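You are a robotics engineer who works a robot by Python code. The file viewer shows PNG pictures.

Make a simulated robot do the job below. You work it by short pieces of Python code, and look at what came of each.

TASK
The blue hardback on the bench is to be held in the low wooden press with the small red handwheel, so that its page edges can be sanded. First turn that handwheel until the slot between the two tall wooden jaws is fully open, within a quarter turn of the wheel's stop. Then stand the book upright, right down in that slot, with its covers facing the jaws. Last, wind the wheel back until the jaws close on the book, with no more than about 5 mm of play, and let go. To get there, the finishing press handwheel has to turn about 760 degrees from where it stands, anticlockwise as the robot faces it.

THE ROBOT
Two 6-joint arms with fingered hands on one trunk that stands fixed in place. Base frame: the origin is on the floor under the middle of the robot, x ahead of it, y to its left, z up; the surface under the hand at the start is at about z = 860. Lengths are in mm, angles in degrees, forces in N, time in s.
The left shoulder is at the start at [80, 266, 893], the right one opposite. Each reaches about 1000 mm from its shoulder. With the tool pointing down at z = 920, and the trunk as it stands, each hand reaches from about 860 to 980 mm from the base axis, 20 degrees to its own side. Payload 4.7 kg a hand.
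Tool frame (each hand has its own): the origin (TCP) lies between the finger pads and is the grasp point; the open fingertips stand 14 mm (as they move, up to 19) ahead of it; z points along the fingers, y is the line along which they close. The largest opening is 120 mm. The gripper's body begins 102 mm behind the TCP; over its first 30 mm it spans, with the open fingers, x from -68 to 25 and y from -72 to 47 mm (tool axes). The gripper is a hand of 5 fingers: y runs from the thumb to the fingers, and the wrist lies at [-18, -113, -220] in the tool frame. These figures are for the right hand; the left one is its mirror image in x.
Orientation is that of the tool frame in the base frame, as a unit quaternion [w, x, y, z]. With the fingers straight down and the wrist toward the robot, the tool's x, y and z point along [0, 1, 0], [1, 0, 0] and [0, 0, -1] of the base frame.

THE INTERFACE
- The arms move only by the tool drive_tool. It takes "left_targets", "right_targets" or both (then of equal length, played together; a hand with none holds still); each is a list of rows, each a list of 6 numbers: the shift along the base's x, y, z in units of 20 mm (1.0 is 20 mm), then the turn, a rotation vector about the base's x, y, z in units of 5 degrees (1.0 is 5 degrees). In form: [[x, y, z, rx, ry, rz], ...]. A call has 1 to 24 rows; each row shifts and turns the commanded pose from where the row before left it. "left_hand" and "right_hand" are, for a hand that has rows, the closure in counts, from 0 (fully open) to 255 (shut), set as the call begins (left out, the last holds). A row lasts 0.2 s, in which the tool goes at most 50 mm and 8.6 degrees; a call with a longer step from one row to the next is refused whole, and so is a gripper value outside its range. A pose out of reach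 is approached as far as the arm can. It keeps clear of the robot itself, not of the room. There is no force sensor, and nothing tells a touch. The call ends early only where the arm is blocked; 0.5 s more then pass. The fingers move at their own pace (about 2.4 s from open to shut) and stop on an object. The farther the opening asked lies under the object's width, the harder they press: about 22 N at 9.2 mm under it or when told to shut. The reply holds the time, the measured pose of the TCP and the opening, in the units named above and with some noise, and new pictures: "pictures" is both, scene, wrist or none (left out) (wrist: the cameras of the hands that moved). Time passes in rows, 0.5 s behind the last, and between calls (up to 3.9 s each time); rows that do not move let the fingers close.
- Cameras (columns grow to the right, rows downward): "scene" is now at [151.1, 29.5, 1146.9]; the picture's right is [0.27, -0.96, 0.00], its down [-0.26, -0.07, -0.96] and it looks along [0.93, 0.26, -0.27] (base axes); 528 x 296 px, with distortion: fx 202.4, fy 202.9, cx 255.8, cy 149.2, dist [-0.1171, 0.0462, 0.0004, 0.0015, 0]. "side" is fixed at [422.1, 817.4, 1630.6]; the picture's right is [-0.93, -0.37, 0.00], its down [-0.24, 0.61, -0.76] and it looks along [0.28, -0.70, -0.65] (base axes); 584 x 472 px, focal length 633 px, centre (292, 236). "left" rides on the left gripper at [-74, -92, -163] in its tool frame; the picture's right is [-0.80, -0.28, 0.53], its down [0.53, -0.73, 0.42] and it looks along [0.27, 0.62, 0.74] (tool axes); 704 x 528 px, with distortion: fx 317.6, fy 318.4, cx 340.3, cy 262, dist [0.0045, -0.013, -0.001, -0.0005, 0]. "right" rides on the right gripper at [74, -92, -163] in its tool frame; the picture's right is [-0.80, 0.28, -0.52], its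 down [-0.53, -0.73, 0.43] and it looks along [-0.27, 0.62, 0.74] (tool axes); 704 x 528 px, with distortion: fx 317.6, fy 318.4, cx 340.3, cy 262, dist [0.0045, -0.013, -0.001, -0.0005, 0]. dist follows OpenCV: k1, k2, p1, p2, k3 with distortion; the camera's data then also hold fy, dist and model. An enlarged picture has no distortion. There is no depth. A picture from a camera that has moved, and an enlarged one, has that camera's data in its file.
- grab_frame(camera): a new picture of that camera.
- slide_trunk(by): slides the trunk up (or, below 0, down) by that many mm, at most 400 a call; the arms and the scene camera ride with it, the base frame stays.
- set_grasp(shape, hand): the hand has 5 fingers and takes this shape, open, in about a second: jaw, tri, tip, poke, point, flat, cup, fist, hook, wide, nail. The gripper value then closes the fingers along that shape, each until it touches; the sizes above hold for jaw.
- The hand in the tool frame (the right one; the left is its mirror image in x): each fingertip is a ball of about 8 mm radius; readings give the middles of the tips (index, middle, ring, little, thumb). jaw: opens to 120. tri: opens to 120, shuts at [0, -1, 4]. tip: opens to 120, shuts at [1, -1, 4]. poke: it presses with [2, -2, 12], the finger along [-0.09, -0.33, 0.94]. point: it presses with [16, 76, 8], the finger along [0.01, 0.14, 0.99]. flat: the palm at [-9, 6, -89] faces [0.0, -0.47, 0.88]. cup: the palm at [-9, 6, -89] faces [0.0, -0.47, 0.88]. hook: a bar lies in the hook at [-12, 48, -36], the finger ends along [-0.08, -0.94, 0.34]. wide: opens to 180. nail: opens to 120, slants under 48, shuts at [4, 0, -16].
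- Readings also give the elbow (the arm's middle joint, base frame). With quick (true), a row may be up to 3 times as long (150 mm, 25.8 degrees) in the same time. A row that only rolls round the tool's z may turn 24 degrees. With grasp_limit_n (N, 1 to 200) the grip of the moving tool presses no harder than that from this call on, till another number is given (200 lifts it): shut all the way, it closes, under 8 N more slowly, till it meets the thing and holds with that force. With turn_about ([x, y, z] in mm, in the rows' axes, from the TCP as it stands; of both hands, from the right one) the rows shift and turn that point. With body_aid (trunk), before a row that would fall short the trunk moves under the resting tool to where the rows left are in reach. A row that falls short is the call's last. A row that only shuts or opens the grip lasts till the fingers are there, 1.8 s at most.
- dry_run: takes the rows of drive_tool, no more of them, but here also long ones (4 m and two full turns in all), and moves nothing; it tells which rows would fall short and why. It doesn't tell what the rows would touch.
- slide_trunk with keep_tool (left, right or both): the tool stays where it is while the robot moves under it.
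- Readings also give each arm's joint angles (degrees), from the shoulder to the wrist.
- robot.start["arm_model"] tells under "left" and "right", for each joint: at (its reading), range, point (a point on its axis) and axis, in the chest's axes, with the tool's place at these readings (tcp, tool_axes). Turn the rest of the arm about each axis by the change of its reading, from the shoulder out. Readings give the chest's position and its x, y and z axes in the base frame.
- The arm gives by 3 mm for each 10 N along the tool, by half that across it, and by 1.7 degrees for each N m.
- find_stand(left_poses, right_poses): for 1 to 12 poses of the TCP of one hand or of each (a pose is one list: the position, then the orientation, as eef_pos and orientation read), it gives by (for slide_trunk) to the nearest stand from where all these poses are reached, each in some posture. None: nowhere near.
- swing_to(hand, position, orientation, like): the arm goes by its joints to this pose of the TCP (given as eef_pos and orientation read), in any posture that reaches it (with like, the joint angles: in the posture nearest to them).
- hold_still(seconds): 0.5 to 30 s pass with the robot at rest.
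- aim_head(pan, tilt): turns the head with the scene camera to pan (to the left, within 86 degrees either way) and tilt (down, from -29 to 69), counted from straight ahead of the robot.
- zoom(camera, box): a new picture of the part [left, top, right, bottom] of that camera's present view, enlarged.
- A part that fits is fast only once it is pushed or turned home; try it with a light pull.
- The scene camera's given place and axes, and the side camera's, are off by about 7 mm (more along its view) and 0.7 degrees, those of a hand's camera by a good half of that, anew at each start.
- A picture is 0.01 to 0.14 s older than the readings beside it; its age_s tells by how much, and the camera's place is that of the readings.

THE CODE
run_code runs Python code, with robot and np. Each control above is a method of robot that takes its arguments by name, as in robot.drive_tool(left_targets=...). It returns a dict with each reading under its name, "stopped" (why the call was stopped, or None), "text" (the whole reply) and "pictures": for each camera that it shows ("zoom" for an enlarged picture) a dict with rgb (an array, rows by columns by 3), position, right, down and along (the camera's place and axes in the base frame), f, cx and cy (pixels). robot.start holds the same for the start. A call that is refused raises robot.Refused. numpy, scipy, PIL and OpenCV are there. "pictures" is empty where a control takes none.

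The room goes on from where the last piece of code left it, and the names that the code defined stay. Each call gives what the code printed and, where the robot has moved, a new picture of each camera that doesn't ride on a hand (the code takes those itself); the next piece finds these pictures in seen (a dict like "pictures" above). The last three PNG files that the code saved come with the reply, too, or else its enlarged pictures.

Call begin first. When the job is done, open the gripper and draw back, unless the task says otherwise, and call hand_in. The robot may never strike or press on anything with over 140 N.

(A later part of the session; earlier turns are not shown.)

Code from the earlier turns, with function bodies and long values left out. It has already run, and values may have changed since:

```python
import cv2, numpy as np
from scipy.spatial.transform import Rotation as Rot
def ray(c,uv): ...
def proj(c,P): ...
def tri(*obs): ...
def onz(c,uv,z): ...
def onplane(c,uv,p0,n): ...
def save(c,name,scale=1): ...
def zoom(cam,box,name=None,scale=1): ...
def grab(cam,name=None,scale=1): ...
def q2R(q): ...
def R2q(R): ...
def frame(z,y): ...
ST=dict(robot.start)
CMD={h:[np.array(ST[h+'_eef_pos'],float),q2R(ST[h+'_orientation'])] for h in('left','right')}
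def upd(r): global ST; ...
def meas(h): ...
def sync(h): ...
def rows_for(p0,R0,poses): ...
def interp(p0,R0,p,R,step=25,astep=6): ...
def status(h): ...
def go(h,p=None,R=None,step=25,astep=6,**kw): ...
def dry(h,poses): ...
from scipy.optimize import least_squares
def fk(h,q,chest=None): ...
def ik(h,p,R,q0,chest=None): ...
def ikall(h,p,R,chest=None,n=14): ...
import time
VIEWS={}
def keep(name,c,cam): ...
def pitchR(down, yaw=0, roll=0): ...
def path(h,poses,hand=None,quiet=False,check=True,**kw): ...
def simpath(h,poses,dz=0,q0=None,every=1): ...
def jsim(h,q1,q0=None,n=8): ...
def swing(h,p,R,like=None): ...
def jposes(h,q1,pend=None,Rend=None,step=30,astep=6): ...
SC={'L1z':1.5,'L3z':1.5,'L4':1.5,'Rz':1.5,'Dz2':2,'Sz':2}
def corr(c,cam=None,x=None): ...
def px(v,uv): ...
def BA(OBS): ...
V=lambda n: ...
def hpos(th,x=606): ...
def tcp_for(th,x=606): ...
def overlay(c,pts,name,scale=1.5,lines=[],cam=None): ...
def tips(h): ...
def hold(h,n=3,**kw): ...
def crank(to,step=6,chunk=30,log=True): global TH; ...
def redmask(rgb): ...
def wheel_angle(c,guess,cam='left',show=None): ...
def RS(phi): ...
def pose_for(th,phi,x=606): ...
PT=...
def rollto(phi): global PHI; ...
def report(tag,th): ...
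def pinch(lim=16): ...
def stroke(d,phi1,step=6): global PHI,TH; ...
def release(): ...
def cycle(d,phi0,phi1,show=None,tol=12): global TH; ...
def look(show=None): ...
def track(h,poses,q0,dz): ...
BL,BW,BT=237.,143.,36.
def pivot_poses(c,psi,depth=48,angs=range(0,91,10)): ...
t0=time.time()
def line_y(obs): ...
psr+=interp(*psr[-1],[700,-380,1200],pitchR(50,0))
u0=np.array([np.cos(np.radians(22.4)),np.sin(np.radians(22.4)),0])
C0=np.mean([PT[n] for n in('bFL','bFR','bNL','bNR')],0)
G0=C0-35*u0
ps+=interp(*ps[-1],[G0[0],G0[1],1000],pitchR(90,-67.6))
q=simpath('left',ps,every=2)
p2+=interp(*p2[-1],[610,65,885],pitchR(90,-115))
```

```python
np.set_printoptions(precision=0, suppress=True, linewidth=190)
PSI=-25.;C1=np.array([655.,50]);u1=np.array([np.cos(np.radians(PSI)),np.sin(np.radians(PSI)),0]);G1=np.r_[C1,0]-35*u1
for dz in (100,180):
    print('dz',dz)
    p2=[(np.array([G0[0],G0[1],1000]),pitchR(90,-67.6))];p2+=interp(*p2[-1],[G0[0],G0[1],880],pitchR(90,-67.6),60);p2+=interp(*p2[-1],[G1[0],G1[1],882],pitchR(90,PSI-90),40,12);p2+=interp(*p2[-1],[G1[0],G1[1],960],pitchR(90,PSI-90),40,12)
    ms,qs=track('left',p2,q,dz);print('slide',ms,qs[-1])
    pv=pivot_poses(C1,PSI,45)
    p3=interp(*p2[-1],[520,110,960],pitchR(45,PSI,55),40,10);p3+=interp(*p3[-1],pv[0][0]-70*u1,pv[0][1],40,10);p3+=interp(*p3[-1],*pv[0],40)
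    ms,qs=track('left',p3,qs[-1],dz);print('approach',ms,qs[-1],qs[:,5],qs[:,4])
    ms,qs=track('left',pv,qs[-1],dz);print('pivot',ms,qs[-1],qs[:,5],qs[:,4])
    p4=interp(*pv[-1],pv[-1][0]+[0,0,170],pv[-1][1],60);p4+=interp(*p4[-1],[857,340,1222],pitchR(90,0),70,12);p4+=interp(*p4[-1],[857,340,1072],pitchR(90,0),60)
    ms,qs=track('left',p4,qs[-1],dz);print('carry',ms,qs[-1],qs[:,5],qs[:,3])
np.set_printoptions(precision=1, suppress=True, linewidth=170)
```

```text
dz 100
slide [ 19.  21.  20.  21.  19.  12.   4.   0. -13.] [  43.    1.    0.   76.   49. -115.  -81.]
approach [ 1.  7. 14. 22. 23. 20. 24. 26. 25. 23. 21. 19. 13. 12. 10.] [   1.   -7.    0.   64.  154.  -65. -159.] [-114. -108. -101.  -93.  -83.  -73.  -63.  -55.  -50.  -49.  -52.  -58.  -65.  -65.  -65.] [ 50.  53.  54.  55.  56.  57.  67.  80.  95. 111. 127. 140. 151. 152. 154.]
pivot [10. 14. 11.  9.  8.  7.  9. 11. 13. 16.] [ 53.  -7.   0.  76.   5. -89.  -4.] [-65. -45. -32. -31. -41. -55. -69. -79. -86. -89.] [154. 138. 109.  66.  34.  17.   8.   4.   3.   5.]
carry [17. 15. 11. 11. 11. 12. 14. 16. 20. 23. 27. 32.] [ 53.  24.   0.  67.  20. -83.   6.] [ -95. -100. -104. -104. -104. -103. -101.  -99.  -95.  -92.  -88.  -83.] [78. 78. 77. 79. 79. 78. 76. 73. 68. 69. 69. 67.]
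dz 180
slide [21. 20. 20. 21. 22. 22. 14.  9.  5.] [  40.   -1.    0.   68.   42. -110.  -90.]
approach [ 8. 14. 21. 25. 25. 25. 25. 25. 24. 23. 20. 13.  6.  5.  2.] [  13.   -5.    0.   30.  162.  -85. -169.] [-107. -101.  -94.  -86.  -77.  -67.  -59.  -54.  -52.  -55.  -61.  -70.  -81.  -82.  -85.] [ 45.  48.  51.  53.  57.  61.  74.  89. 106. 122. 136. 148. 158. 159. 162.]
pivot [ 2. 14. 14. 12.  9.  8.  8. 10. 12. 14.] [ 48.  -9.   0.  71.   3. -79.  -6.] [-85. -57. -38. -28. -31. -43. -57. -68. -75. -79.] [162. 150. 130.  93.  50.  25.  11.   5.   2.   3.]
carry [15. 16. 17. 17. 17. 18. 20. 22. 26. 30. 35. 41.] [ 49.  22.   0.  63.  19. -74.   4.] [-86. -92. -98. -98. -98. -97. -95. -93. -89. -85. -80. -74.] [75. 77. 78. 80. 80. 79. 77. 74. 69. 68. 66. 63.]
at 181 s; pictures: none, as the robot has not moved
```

```python
path('right',psr);sync('right')
r=upd(robot.slide_trunk(by=130));sync('left');sync('right');status('left');print(ST['chest position'])
ps=interp(*CMD['left'],[660,120,1100],pitchR(60,-10,60));ps+=interp(*ps[-1],[G0[0],G0[1],1020],pitchR(90,-67.6))
path('left',ps);sync('left')
r=upd(robot.set_grasp(shape='wide',hand='left'));print(ST['left_finger_gap'],ST['left_fingertips'])
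for v in (50,15):
    hold('left',3,hand=v,quiet=True);print(v,ST['left_finger_gap'],ST['left_fingertips'])
sync('left');go('left',[G0[0],G0[1],1020],pitchR(90,-67.6))
r=upd(robot.aim_head(pan=15,tilt=50))
c=keep('L10',grab('left'),'left')
overlay(c,np.vstack([tips('left')]+[PT[n] for n in('bFL','bFR','bNL','bNR','FB_rf')]),'z1.png')
```

```text
right t 185.2 pos [ 700.8 -381.6 1201.4] err [ 0.8 -1.6  1.4] rerr [-0.  -0.2  0.1] gap 119.8 J [35.5, 49.4, 0.0, 125.7, 27.3, -78.2, 34.5] elb [320.0, -564.8, 1059.8]
left t 187.5 pos [ 521.6  286.8 1086.4] err [0. 0. 0.] rerr [0. 0. 0.] gap 55.6 J [-12.0, 32.8, 0.0, 133.7, 66.9, -33.6, -103.8] elb [12.7, 497.6, 1020.8]
[4.8, -0.3, 1375.6]
left t 191.8 pos [ 718.1   25.3 1021.6] err [1.  3.4 1.6] rerr [ 0.1  0.  -0.1] gap 55.6 J [46.4, -0.8, 0.0, 78.3, 33.7, -96.2, -42.3] elb [402.6, 216.1, 1098.5]
177.3 [[-7.0, 93.4, -15.7], [12.9, 96.6, -17.1], [33.2, 92.3, -18.3], [53.9, 87.8, -39.8], [0.9, -98.0, -17.3]]
50 145.0 [[-7.0, 80.6, -3.3], [13.1, 81.6, -3.8], [32.6, 80.8, -7.2], [51.0, 79.0, -31.6], [-0.1, -82.0, -5.1]]
15 170.4 [[-6.5, 91.6, -14.1], [13.3, 92.7, -12.6], [33.4, 93.4, -17.5], [53.0, 89.7, -41.2], [-0.1, -94.0, -15.1]]
left t 196.8 pos [ 715.7   20.4 1018.6] err [-1.4 -1.5 -1.4] rerr [ 0.2  0.  -0.1] gap 170.4 J [46.2, -1.2, 0.0, 78.3, 33.2, -96.1, -42.4] elb [400.7, 210.9, 1096.0]
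at 198 s; pictures: scene, side, z1.png
```

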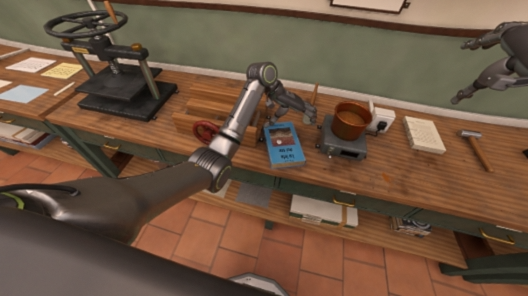

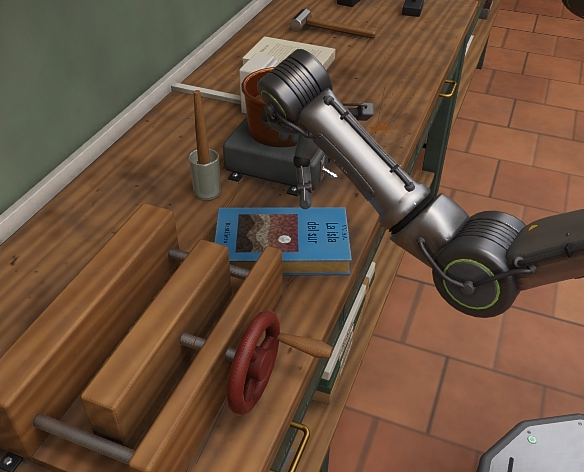

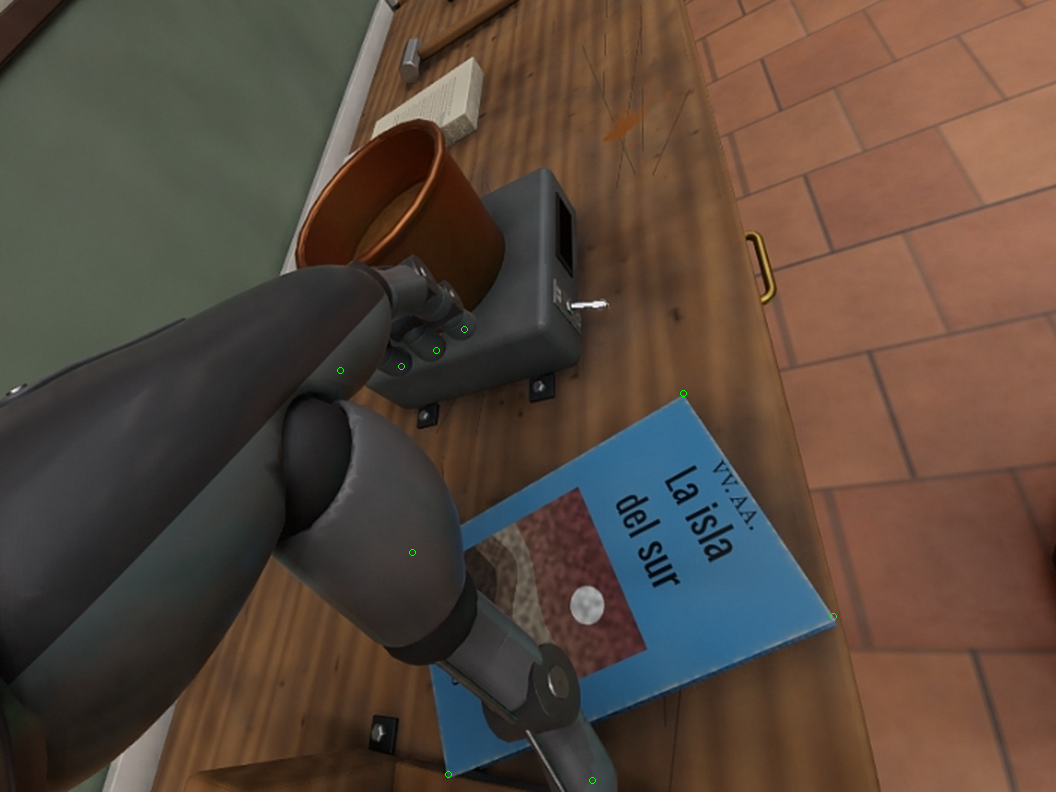

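```python
RG=pitchR(90,-67.6);G=np.array([G0[0],G0[1],874.])+2*RG.apply([0,1,0])
sync('left')
go('left',[G[0],G[1],925],RG,hand=5,step=20)
c=grab('left');overlay(c,np.vstack([tips('left')]+[PT[n] for n in('bFL','bFR','bNL','bNR','FB_rf')]),'z1.png',cam='left')
go('left',G,RG,step=10)
print(tips('left'))
zoom('side',[190,130,400,300],'z2.png',1.5)
c=grab('left');overlay(c,np.vstack([tips('left')]+[PT[n] for n in('bFL','bFR','bNL','bNR','FB_rf')]),'z3.png',cam='left')
```

```text
left t 199.3 pos [717.8  21.5 925.7] err [-0.1  1.4  0.7] rerr [ 0.2  0.2 -0.1] gap 175.8 J [41.8, -2.6, 0.0, 69.5, 31.4, -85.7, -50.1] elb [374.6, 209.4, 1075.9]
left t 201.1 pos [718.9  21.2 873.4] err [ 1.   1.1 -0.6] rerr [ 0.3  0.1 -0.3] gap 176.3 J [40.7, -3.0, 0.0, 62.5, 31.3, -79.0, -54.5] elb [369.8, 210.0, 1069.9]
[[749.2 -71.4 891.5]
 [767.1 -62.3 889.3]
 [785.6 -56.5 893.6]
 [803.5 -43.8 916.3]
 [682.6 112.1 892.1]]
at 201 s; pictures: scene, side, z1.png, z2.png, z3.png
```

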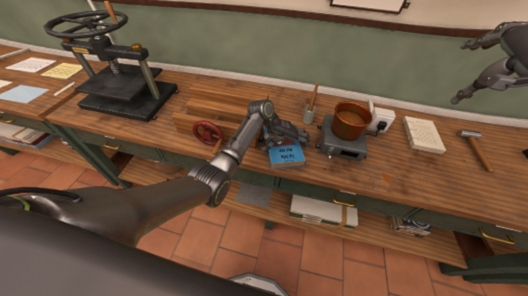

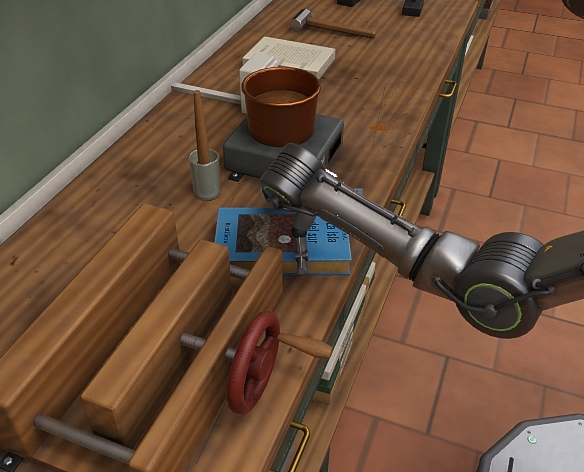

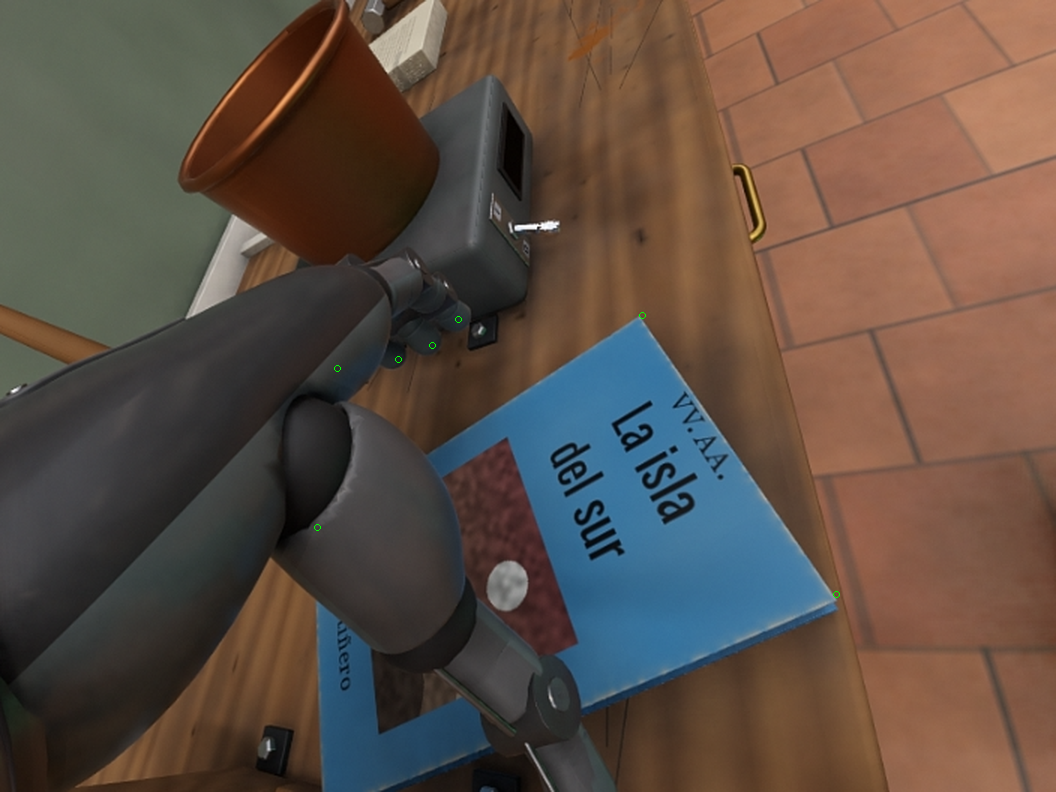

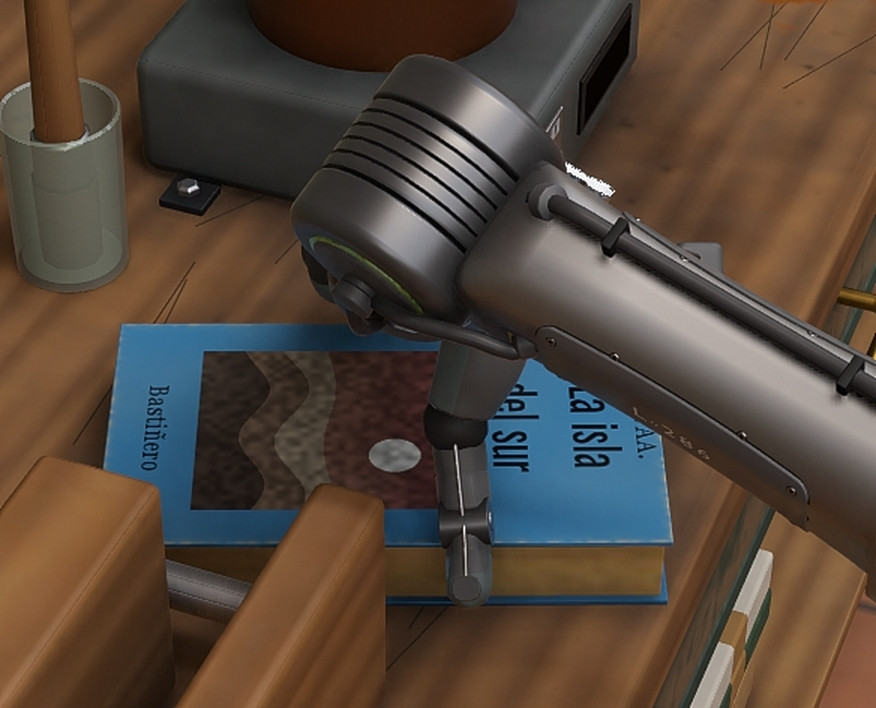

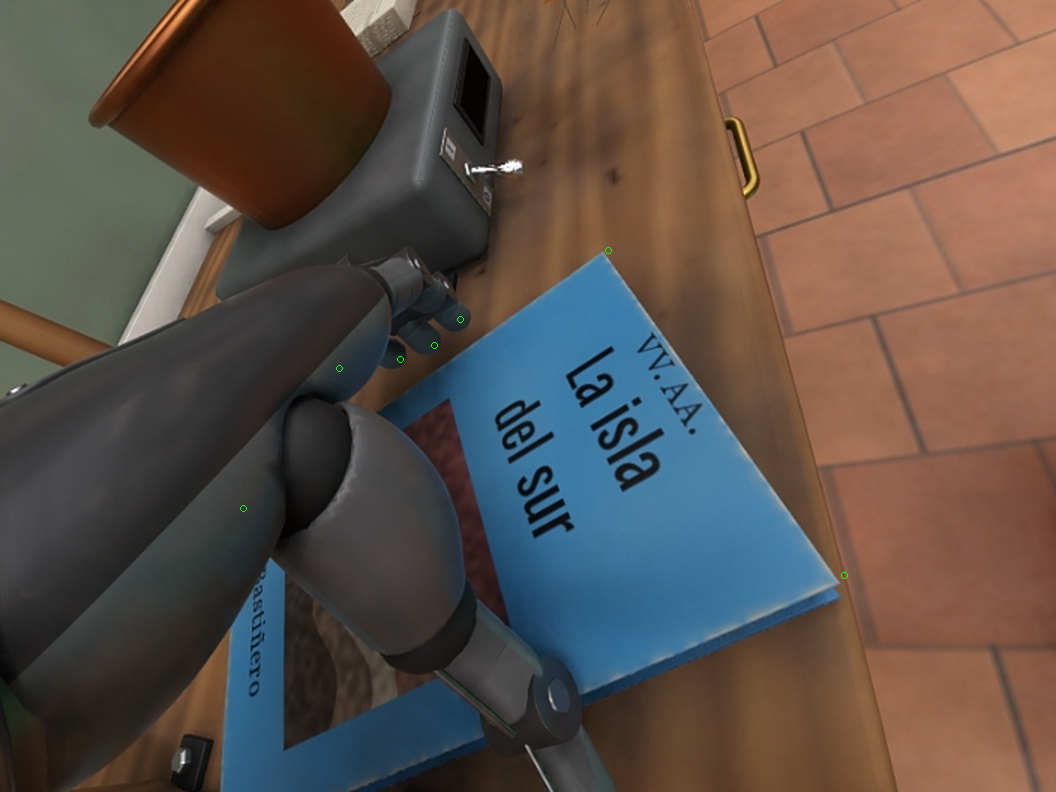

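```python
hold('left',1,hand=85,quiet=True);hold('left',3)
print(ST['left_fingertips']);print(tips('left'))
c=grab('left');overlay(c,np.vstack([tips('left')]+[PT[n] for n in('bFL','bFR','bNL','bNR','FB_rf')]),'z3.png',1,cam='left')
zoom('side',[190,130,400,300],'z2.png',1);
```

```text
left t 203.5 pos [720.2  18.4 877.7] err [ 2.3 -1.7  3.7] rerr [ 0.1 -0.1 -0. ] gap 155.9 J [40.8, -3.1, 0.0, 62.7, 31.3, -79.0, -54.3] elb [368.7, 207.9, 1065.7]
[[-6.9, 80.9, -3.2], [13.2, 77.4, -0.4], [32.9, 76.0, -4.6], [51.2, 71.2, -24.6], [-0.3, -95.6, -15.8]]
[[744.6 -59.  880.8]
 [761.9 -48.2 878. ]
 [779.5 -39.4 882.3]
 [794.6 -28.  902.3]
 [683.5 106.7 893.6]]
at 204 s; pictures: scene, side, z3.png, z2.png
```

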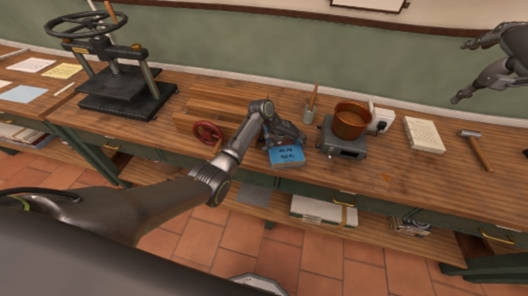

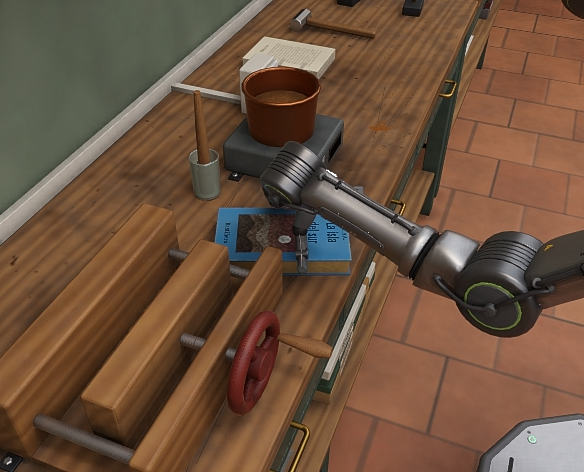

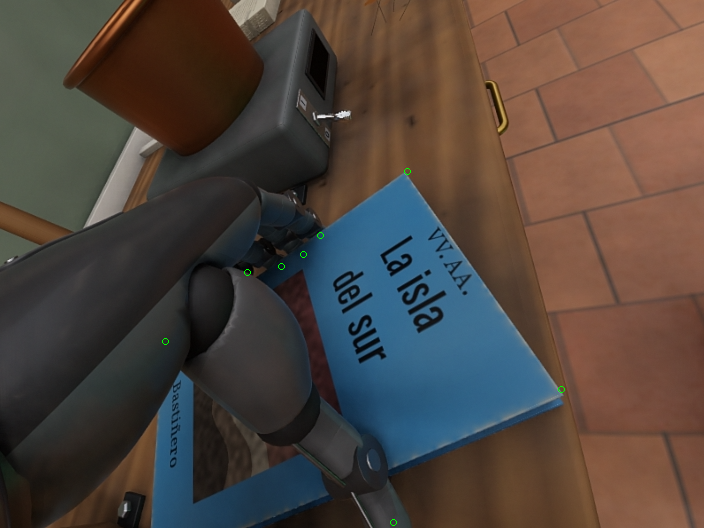

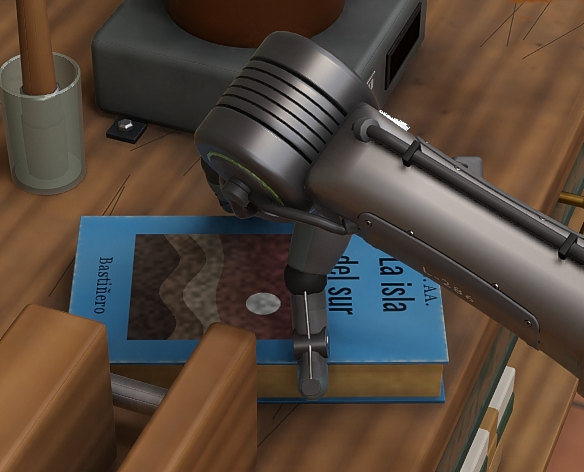

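```python
G=G+[0,0,3];go('left',G,RG)
def bookpose(c,psi):
    R=Rot.from_euler('z',psi-22.4,degrees=True);return np.r_[c,0]+R.apply(G-np.r_[C0[:2],0]),R*RG
def bookcorners(c,psi,z=896):
    R=Rot.from_euler('z',psi,degrees=True);return np.array([np.r_[c,z]+R.apply([a*BL/2,b*BW/2,0]) for a,b in[(1,1),(1,-1),(-1,-1),(-1,1),(1,1)]])
seq=[(C0[:2]+(C1-C0[:2])*s,22.4+(PSI-22.4)*s) for s in np.linspace(0,1,21)[1:]]
path('left',[bookpose(*a) for a in seq[:10]])
print(ST['left_fingertips'])
c=grab('left');overlay(c,[],'z3.png',1,[bookcorners(*seq[9])],cam='left')
c=zoom('side',[190,130,440,330]);overlay(c,[],'z2.png',1.5,[bookcorners(*seq[9])],cam='side')
```

```text
left t 204.3 pos [720.1  18.9 878. ] err [ 2.2 -1.2  1. ] rerr [ 0.2  0.  -0. ] gap 155.8 J [40.7, -3.1, 0.0, 63.1, 31.2, -79.3, -54.0] elb [370.7, 203.9, 1065.2]
left t 206.9 pos [668.   41.4 879. ] err [ 0.8 -0.   2. ] rerr [ 0.2 -0.1  0.3] gap 156.0 J [39.3, -1.3, 0.0, 65.9, 38.7, -93.6, -73.4] elb [363.9, 221.5, 1059.5]
[[-6.2, 78.7, -2.9], [14.5, 75.9, -0.1], [33.2, 74.2, -1.9], [51.3, 69.4, -25.1], [1.2, -94.9, -16.1]]
at 207 s; pictures: scene, side, z3.png, z2.png
```

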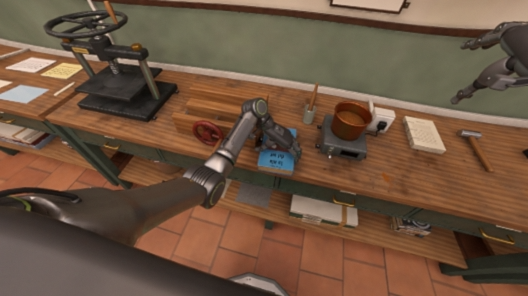

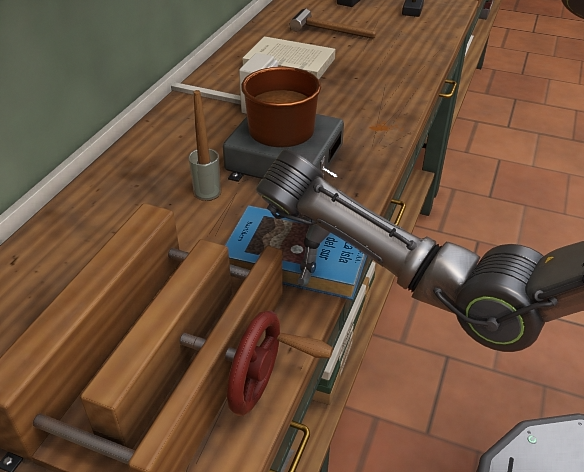

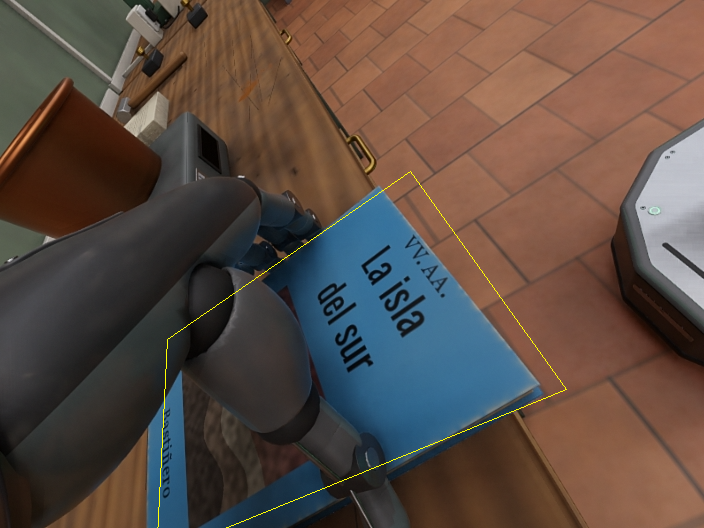

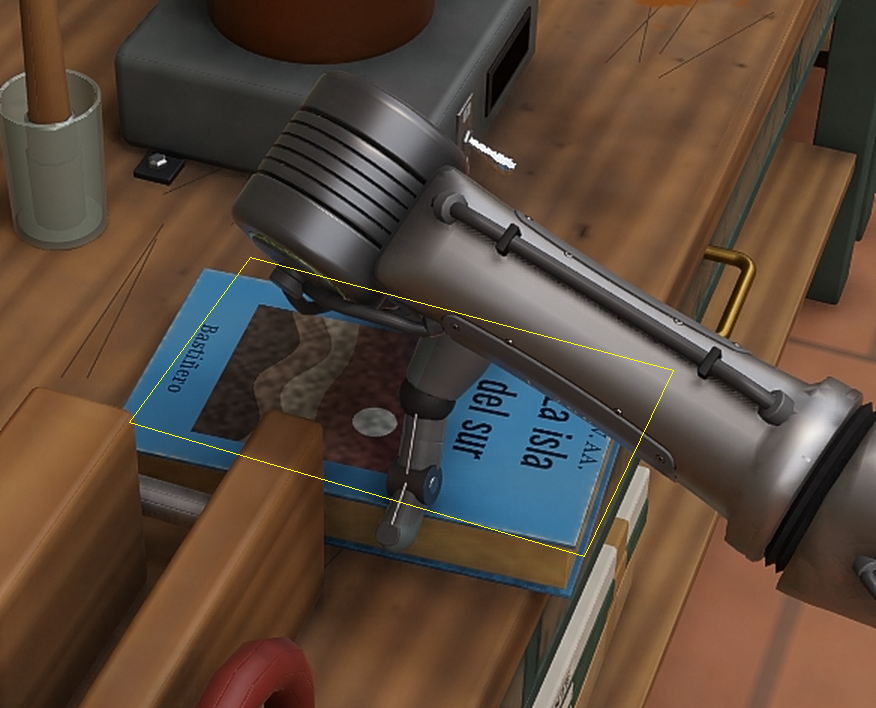

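```python
def fitbook(obs,z=896):
    # obs: (camera(corrected), uv, corner key)
    K={'FL':(1,1),'FR':(1,-1),'NR':(-1,-1),'NL':(-1,1)}
    P=np.array([onz(c,uv,z)[:2] for c,uv,k in obs]);L=np.array([[K[k][0]*BL/2,K[k][1]*BW/2] for c,uv,k in obs])
    def f(x):
        a=np.radians(x[2]);return (L@np.array([[np.cos(a),np.sin(a)],[-np.sin(a),np.cos(a)]])+x[:2]-P).ravel()
    s=least_squares(f,[700,40,0]);print('book',s.x,'res',s.fun);return s.x
cs=corr(c,'side');cl=corr(grab('left'),'left')
x=fitbook([(cs,np.array((204,268))/1.5,'FR'),(cs,np.array((580,545))/1.5,'NL'),(cl,(378,187),'NR'),(cl,(538,385),'NL')])
hold('left',1,hand=5,quiet=True);hold('left',2,quiet=True)
G=np.array([G0[0],G0[1],887.])+2*RG.apply([0,1,0])+6*u0
go('left',*bookpose(x[:2],x[2]),step=8)
hold('left',1,hand=85,quiet=True);hold('left',3)
print(ST['left_fingertips']);print(tips('left'))
c=grab('left');overlay(c,[],'z3.png',1,[bookcorners(x[:2],x[2])],cam='left')
c=zoom('side',[190,130,440,330]);overlay(c,[],'z2.png',1.5,[bookcorners(x[:2],x[2])],cam='side')
```

```text
book [715.5  48.6   4.5] res [ 0.6  0.7  2.3  0.3 -1.7 -0.1 -1.2 -0.9]
left t 210.3 pos [687.6  44.7 887.8] err [0.9 0.3 0.8] rerr [-0.   0.1  0.3] gap 176.7 J [40.6, -0.4, 0.0, 64.9, 38.9, -90.7, -68.6] elb [371.8, 226.4, 1068.3]
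left t 213.0 pos [687.3  44.1 889.4] err [ 0.6 -0.3  2.4] rerr [-0.4  0.2  0. ] gap 136.9 J [40.8, -0.2, 0.0, 64.5, 39.5, -90.7, -68.8] elb [377.0, 227.7, 1066.9]
[[-6.8, 77.3, -0.7], [12.5, 77.0, -0.2], [33.5, 77.6, -4.5], [51.1, 66.9, -23.0], [-1.1, -83.1, -4.3]]
[[686.6 -33.5 890.6]
 [705.8 -31.7 890. ]
 [726.8 -30.6 894.2]
 [743.5 -18.5 912.6]
 [679.7 126.9 893.2]]
at 213 s; pictures: scene, side, z3.png, z2.png
```

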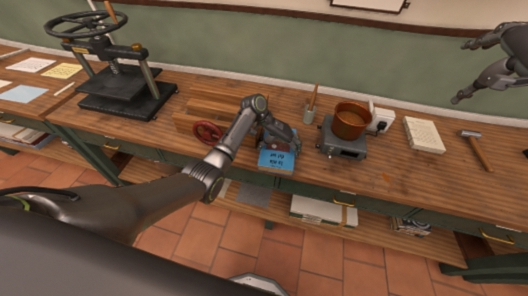

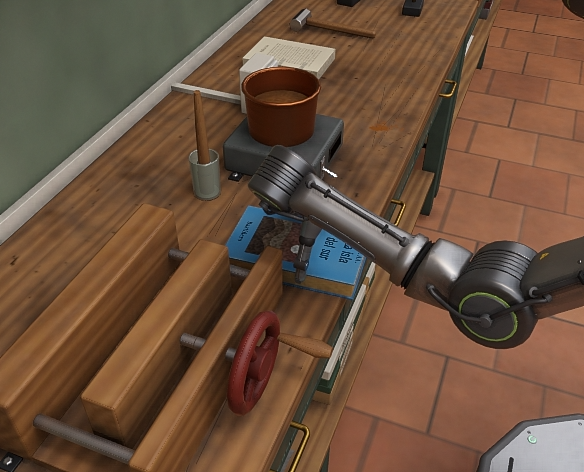

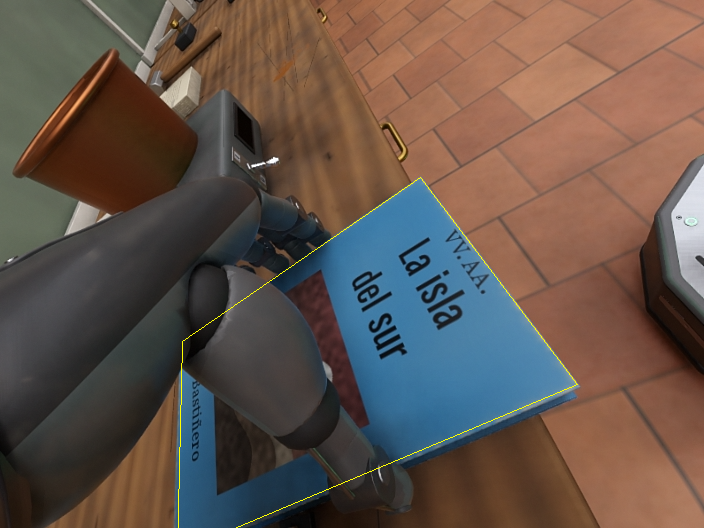

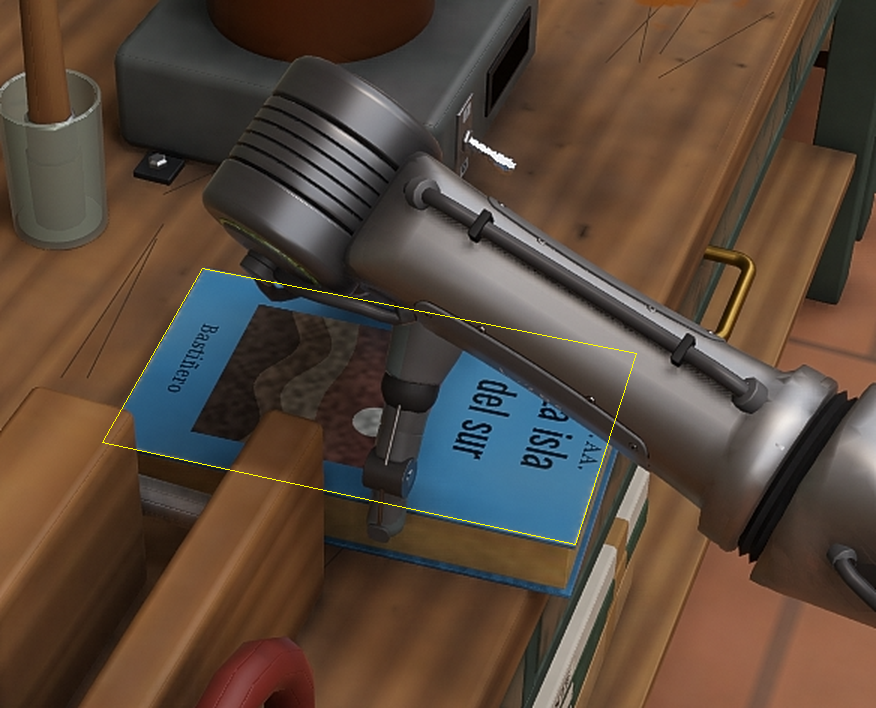

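```python
C1=np.array([656.,50])
seq=[(x[:2]+(C1-x[:2])*s,x[2]+(PSI-x[2])*s) for s in np.linspace(0,1,17)[1:]]
path('left',[bookpose(*a) for a in seq])
print(ST['left_fingertips'])
c1=grab('left');overlay(c1,[],'z3.png',1,[bookcorners(*seq[-1])],cam='left')
c=zoom('side',[190,130,440,330]);overlay(c,[],'z2.png',1.5,[bookcorners(*seq[-1])],cam='side')
```

```text
left t 216.6 pos [630.6  61.2 888.8] err [1.7 0.8 1.8] rerr [-0.4 -0.1  0.9] gap 137.1 J [40.0, -0.6, 0.0, 66.0, 42.1, -107.9, -91.3] elb [370.8, 222.8, 1068.5]
[[-7.1, 77.5, -1.1], [13.2, 76.0, 0.0], [32.4, 76.5, -3.0], [51.1, 66.9, -23.0], [0.0, -84.4, -5.1]]
at 217 s; pictures: scene, side, z3.png, z2.png
```

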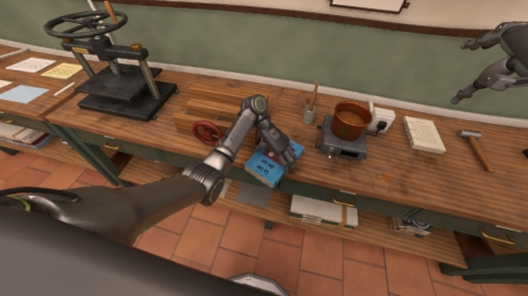

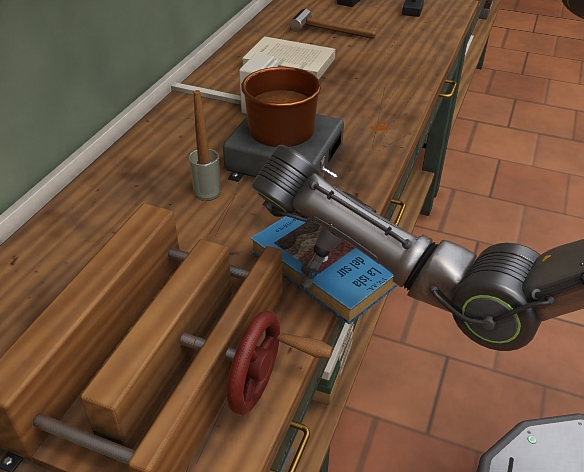

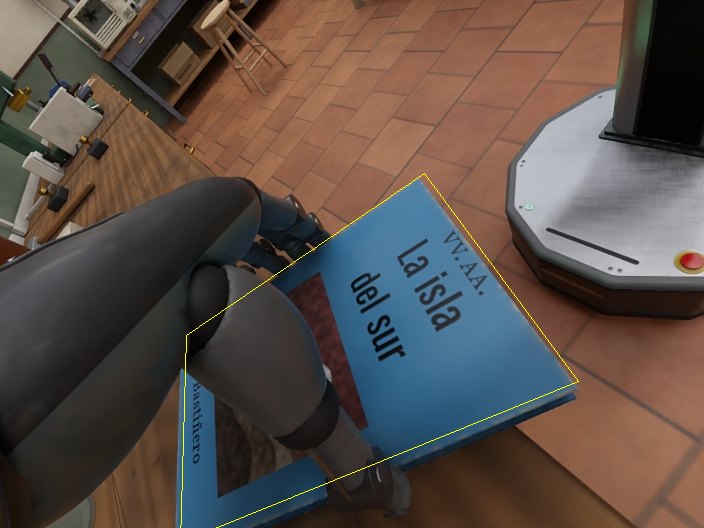

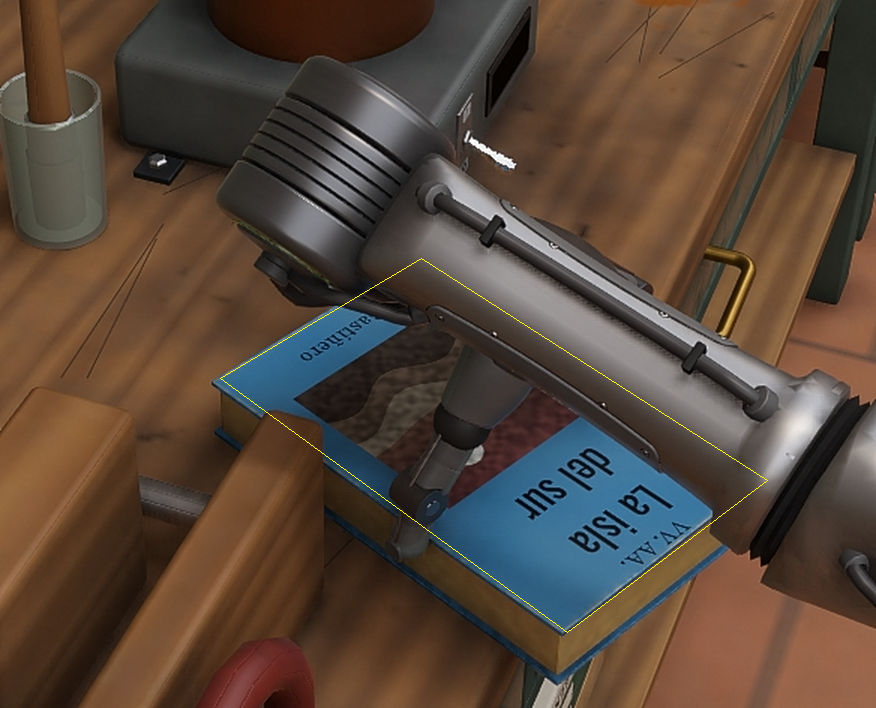

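```python
hold('left',1,hand=15,quiet=True);hold('left',2,quiet=True)
p=CMD['left'][0]
ps=interp(*CMD['left'],p+[3,-2,35],CMD['left'][1],12);ps+=interp(*ps[-1],[610,70,1000],pitchR(72,PSI,80),20,5)
simpath('left',ps,every=2)
path('left',ps)
upd(robot.set_grasp(shape='jaw',hand='left'));hold('left',3,hand=95);print(ST['left_fingertips'])
ps=interp(*CMD['left'],[500,122,1000],pitchR(45,PSI,55),25,5);path('left',ps);sync('left')
c1=keep('L11',grab('left','z1.png',1.5),'left');SC['L11']=1.5
keep('S11',zoom('scene',[220,110,330,200],'z2.png',2),'scene');SC['S11']=2
keep('D11',zoom('side',[220,180,440,358],'z3.png',2),'side');SC['D11']=2
```

```text
0 [630.  60. 899.] [  41.   -1.    0.   66.   42. -109.  -91.] e 0 m 6 elb [ 377.  223. 1069.]
2 [632.  58. 922.] [  42.   -0.    0.   68.   43. -111.  -89.] e 0 m 4 elb [ 383.  223. 1074.]
4 [623.  63. 953.] [  37.    0.    0.   83.   46. -111.  -84.] e 0 m 4 elb [ 358.  236. 1051.]
6 [614.  68. 984.] [  33.    1.    0.   94.   48. -109.  -79.] e 0 m 6 elb [ 337.  248. 1034.]
7 [ 610.   70. 1000.] [  31.    2.    0.  100.   49. -108.  -78.] e 0 m 7 elb [ 327.  254. 1027.]
left t 220.8 pos [ 609.8   71.6 1000. ] err [-0.2  1.6  0. ] rerr [-0.1 -0.1  0.1] gap 168.5 J [31.4, 1.8, 0.0, 100.2, 49.1, -108.2, -77.1] elb [320.9, 258.1, 1023.6]
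left t 223.5 pos [ 609.3   71.7 1000.3] err [-0.7  1.7  0.3] rerr [-0.1  0.   0.1] gap 75.5 J [31.4, 1.8, 0.0, 100.2, 49.2, -108.3, -77.1] elb [320.9, 258.1, 1023.6]
[[-7.4, 45.6, 4.8], [13.4, 46.3, 5.2], [32.7, 47.2, -0.4], [51.2, 48.6, -15.1], [-0.2, -45.4, 3.9]]
left t 225.7 pos [ 500.6  121.4 1001.4] err [ 0.6 -0.6  1.4] rerr [-0.1  0.1  0.1] gap 76.0 J [-1.9, 6.4, 0.0, 129.3, 58.7, -74.0, -78.3] elb [88.9, 315.0, 949.8]
at 226 s; pictures: scene, side, z1.png, z2.png, z3.png
```

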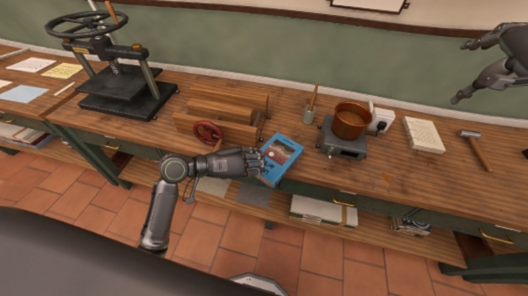

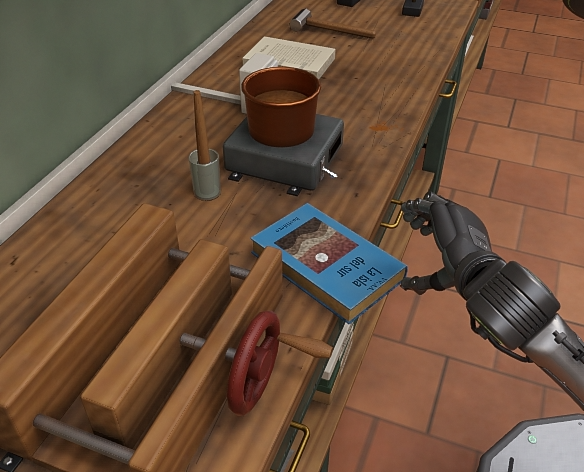

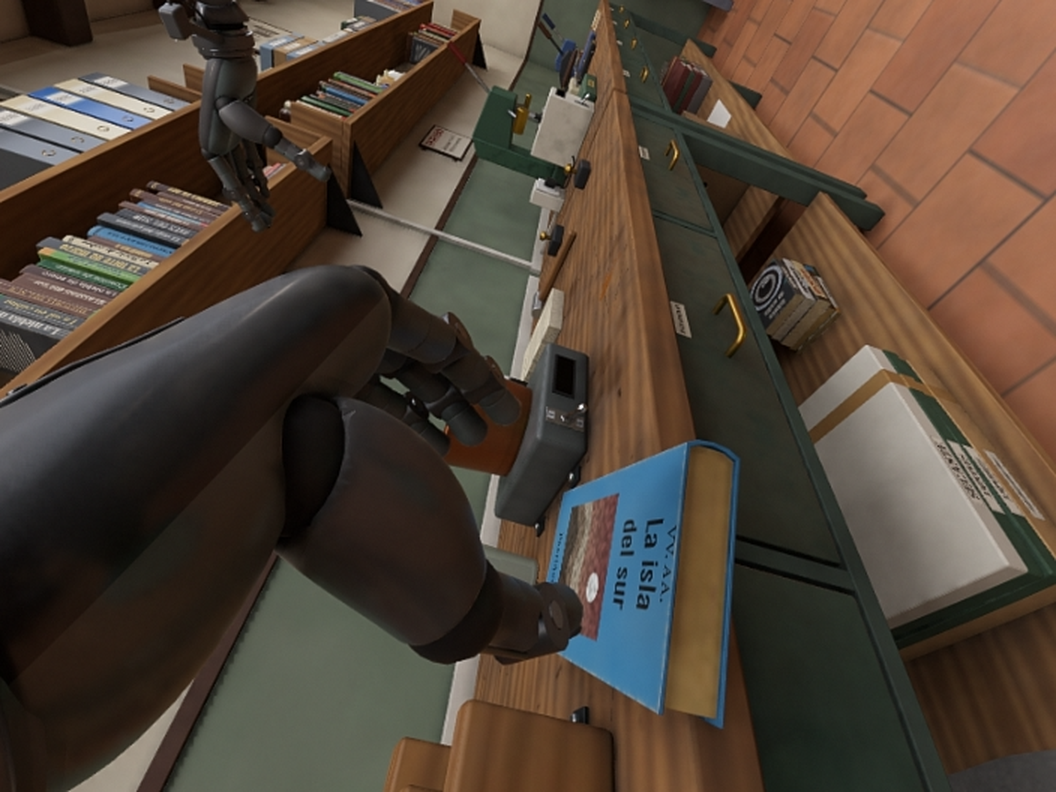

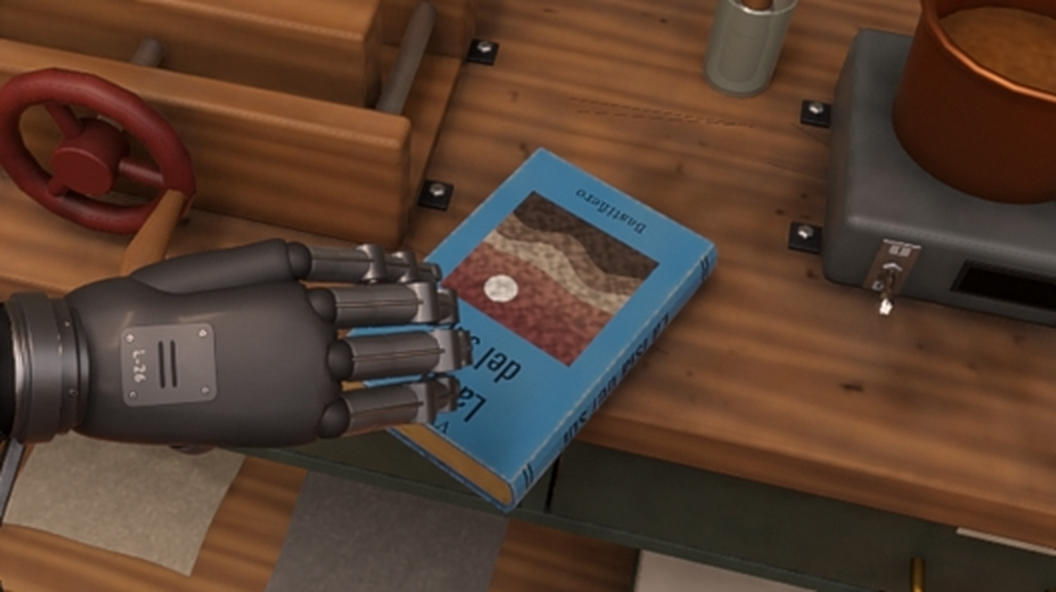

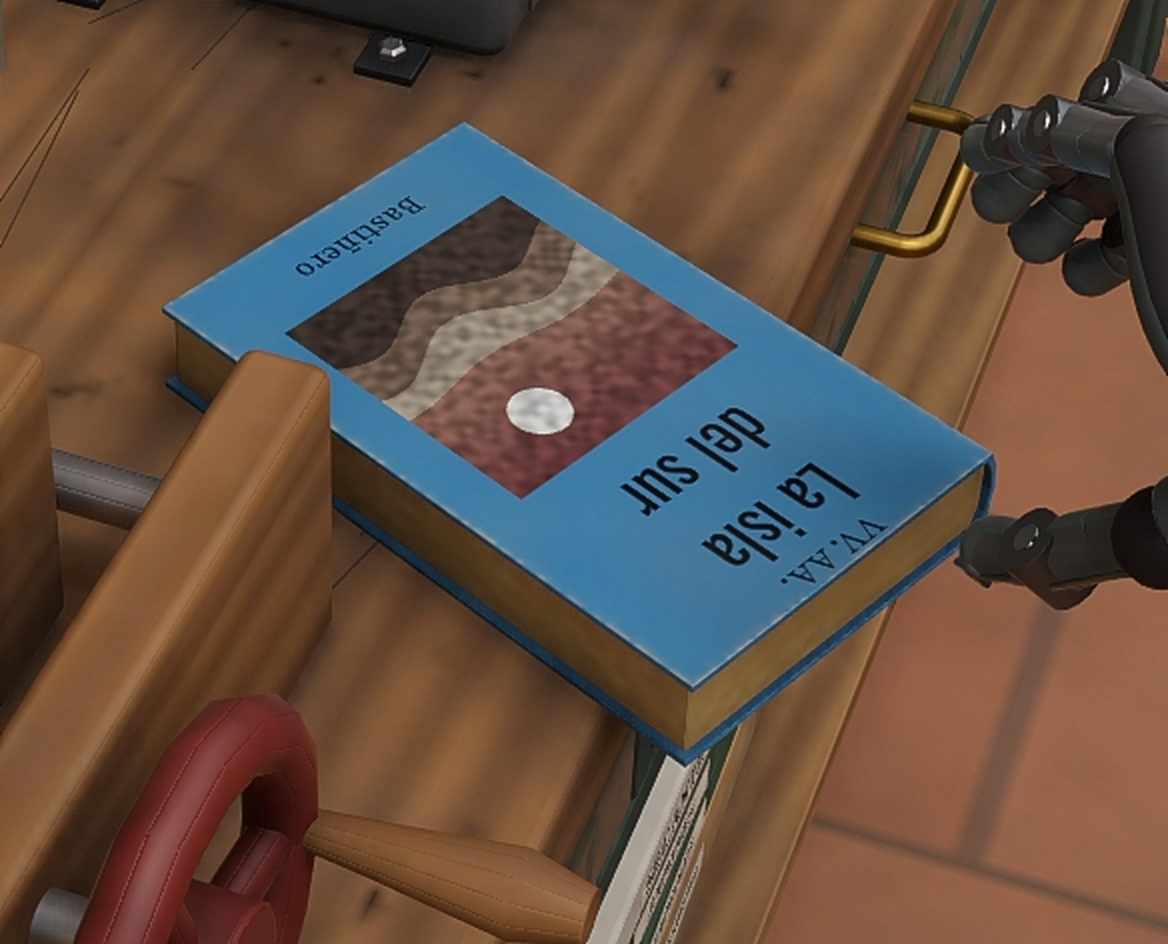

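```python
o=lambda v,uv,k:(V(v),px(v,uv),k)
xb=fitbook([o('D11',(162,308),'FL'),o('D11',(464,122),'FR'),o('D11',(990,457),'NR'),o('D11',(693,689),'NL'),o('L11',(661,714),'NL'),o('L11',(690,443),'NR'),o('L11',(563,492),'FR')])
print(tri((V('D11'),px('D11',(693,689))),(V('L11'),px('L11',(661,714)))),tri((V('D11'),px('D11',(689,764))),(V('L11'),px('L11',(722,728)))))
CB=xb[:2];PSI=xb[2];u1=np.array([np.cos(np.radians(PSI)),np.sin(np.radians(PSI)),0]);w1=np.cross([0,0,1],u1)
CB=CB-1.5*w1[:2]
DEPTH=42
pv=pivot_poses(CB,PSI,DEPTH,range(0,91,5));print(pv[0][0])
A=pv[0][0]-95*u1
ps=interp(*CMD['left'],A+[-10,5,60],pitchR(20,PSI,25),15,4);ps+=interp(*ps[-1],A,pv[0][1],12,4)
np.set_printoptions(precision=0, suppress=True, linewidth=190)
q=simpath('left',ps,every=2)
q=simpath('left',pv,q0=q,every=2)
np.set_printoptions(precision=1, suppress=True, linewidth=170)
dry('left',ps);
```

```text
book [660.2  52.2 -24.3] res [ 0.8 -0.2  0.9  0.6  0.6 -1.4  1.2 -0.3  0.3 -0.7  1.4 -0.9 -5.3  2.9]
(array([580.3, 167.1, 896.7]), array([0.1, 0.1])) (array([579.2, 167.5, 863.6]), array([0.3, 0.3]))
[589.9  82.3 878. ]
0 [500. 122. 995.] [ -4.   6.   0. 127.  62. -69. -81.] e 0 m 17 elb [ 71. 312. 952.]
2 [498. 123. 982.] [ -8.   5.   0. 124.  69. -60. -89.] e 0 m 20 elb [ 38. 303. 952.]
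4 [497. 124. 970.] [-12.   4.   0. 119.  78. -53. -98.] e 0 m 25 elb [ 12. 291. 954.]
6 [495. 125. 957.] [ -15.    2.    0.  114.   89.  -49. -109.] e 0 m 25 elb [ -7. 277. 956.]
8 [494. 126. 944.] [ -16.   -0.    0.  109.  103.  -47. -122.] e 0 m 23 elb [-20. 261. 958.]
10 [495. 126. 930.] [ -17.   -2.    0.  102.  117.  -48. -134.] e 0 m 21 elb [-20. 251. 958.]
12 [497. 125. 916.] [ -15.   -3.    0.   93.  130.  -52. -143.] e 0 m 20 elb [-10. 244. 957.]
14 [500. 123. 900.] [ -13.   -4.    0.   84.  141.  -58. -150.] e 0 m 19 elb [  6. 238. 954.]
16 [502. 122. 886.] [ -10.   -4.    0.   74.  150.  -66. -155.] e 0 m 14 elb [ 28. 231. 952.]
17 [503. 121. 878.] [  -8.   -5.    0.   69.  154.  -70. -157.] e 0 m 10 elb [ 41. 228. 952.]
0 [590.  82. 878.] [   4.   -6.    0.   56.  157.  -69. -162.] e 0 m 7 elb [132. 217. 956.]
2 [595.  80. 912.] [  -3.   -8.    0.   78.  143.  -48. -149.] e 0 m 15 elb [ 81. 203. 954.]
4 [606.  75. 944.] [  -5.  -11.    0.   93.  117.  -32. -124.] e 0 m 12 elb [ 65. 186. 956.]
6 [622.  68. 973.] [ -4. -13.   0. 104.  73. -28. -82.] e 0 m 10 elb [ 77. 169. 960.]
8 [642.  59. 999.] [  2. -15.   0. 110.  38. -37. -48.] e 0 m 8 elb [114. 157. 965.]
10 [ 666.   48. 1021.] [ 10. -15.   0. 112.  18. -51. -31.] e 0 m 8 elb [169. 150. 976.]
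12 [ 693.   36. 1038.] [ 20. -14.   0. 109.   8. -65. -20.] e 0 m 9 elb [234. 151. 996.]
14 [ 722.   23. 1049.] [ 31. -12.   0. 102.   4. -76. -13.] e 0 m 11 elb [ 300.  155. 1028.]
16 [ 753.    9. 1055.] [ 41. -10.   0.  90.   3. -83.  -8.] e 0 m 13 elb [ 360.  158. 1071.]
18 [ 784.   -5. 1055.] [ 52.  -7.   0.  74.   4. -86.  -4.] e 0 m 16 elb [ 413.  156. 1127.]
every row is in reach
left fingertips at the last pose, as now bent (base frame): [[503.0, 114.0, 924.0], [512.0, 133.0, 924.0], [515.0, 153.0, 925.0], [509.0, 175.0, 927.0], [505.0, 121.0, 831.0]]
at 226 s; pictures: scene, side
```

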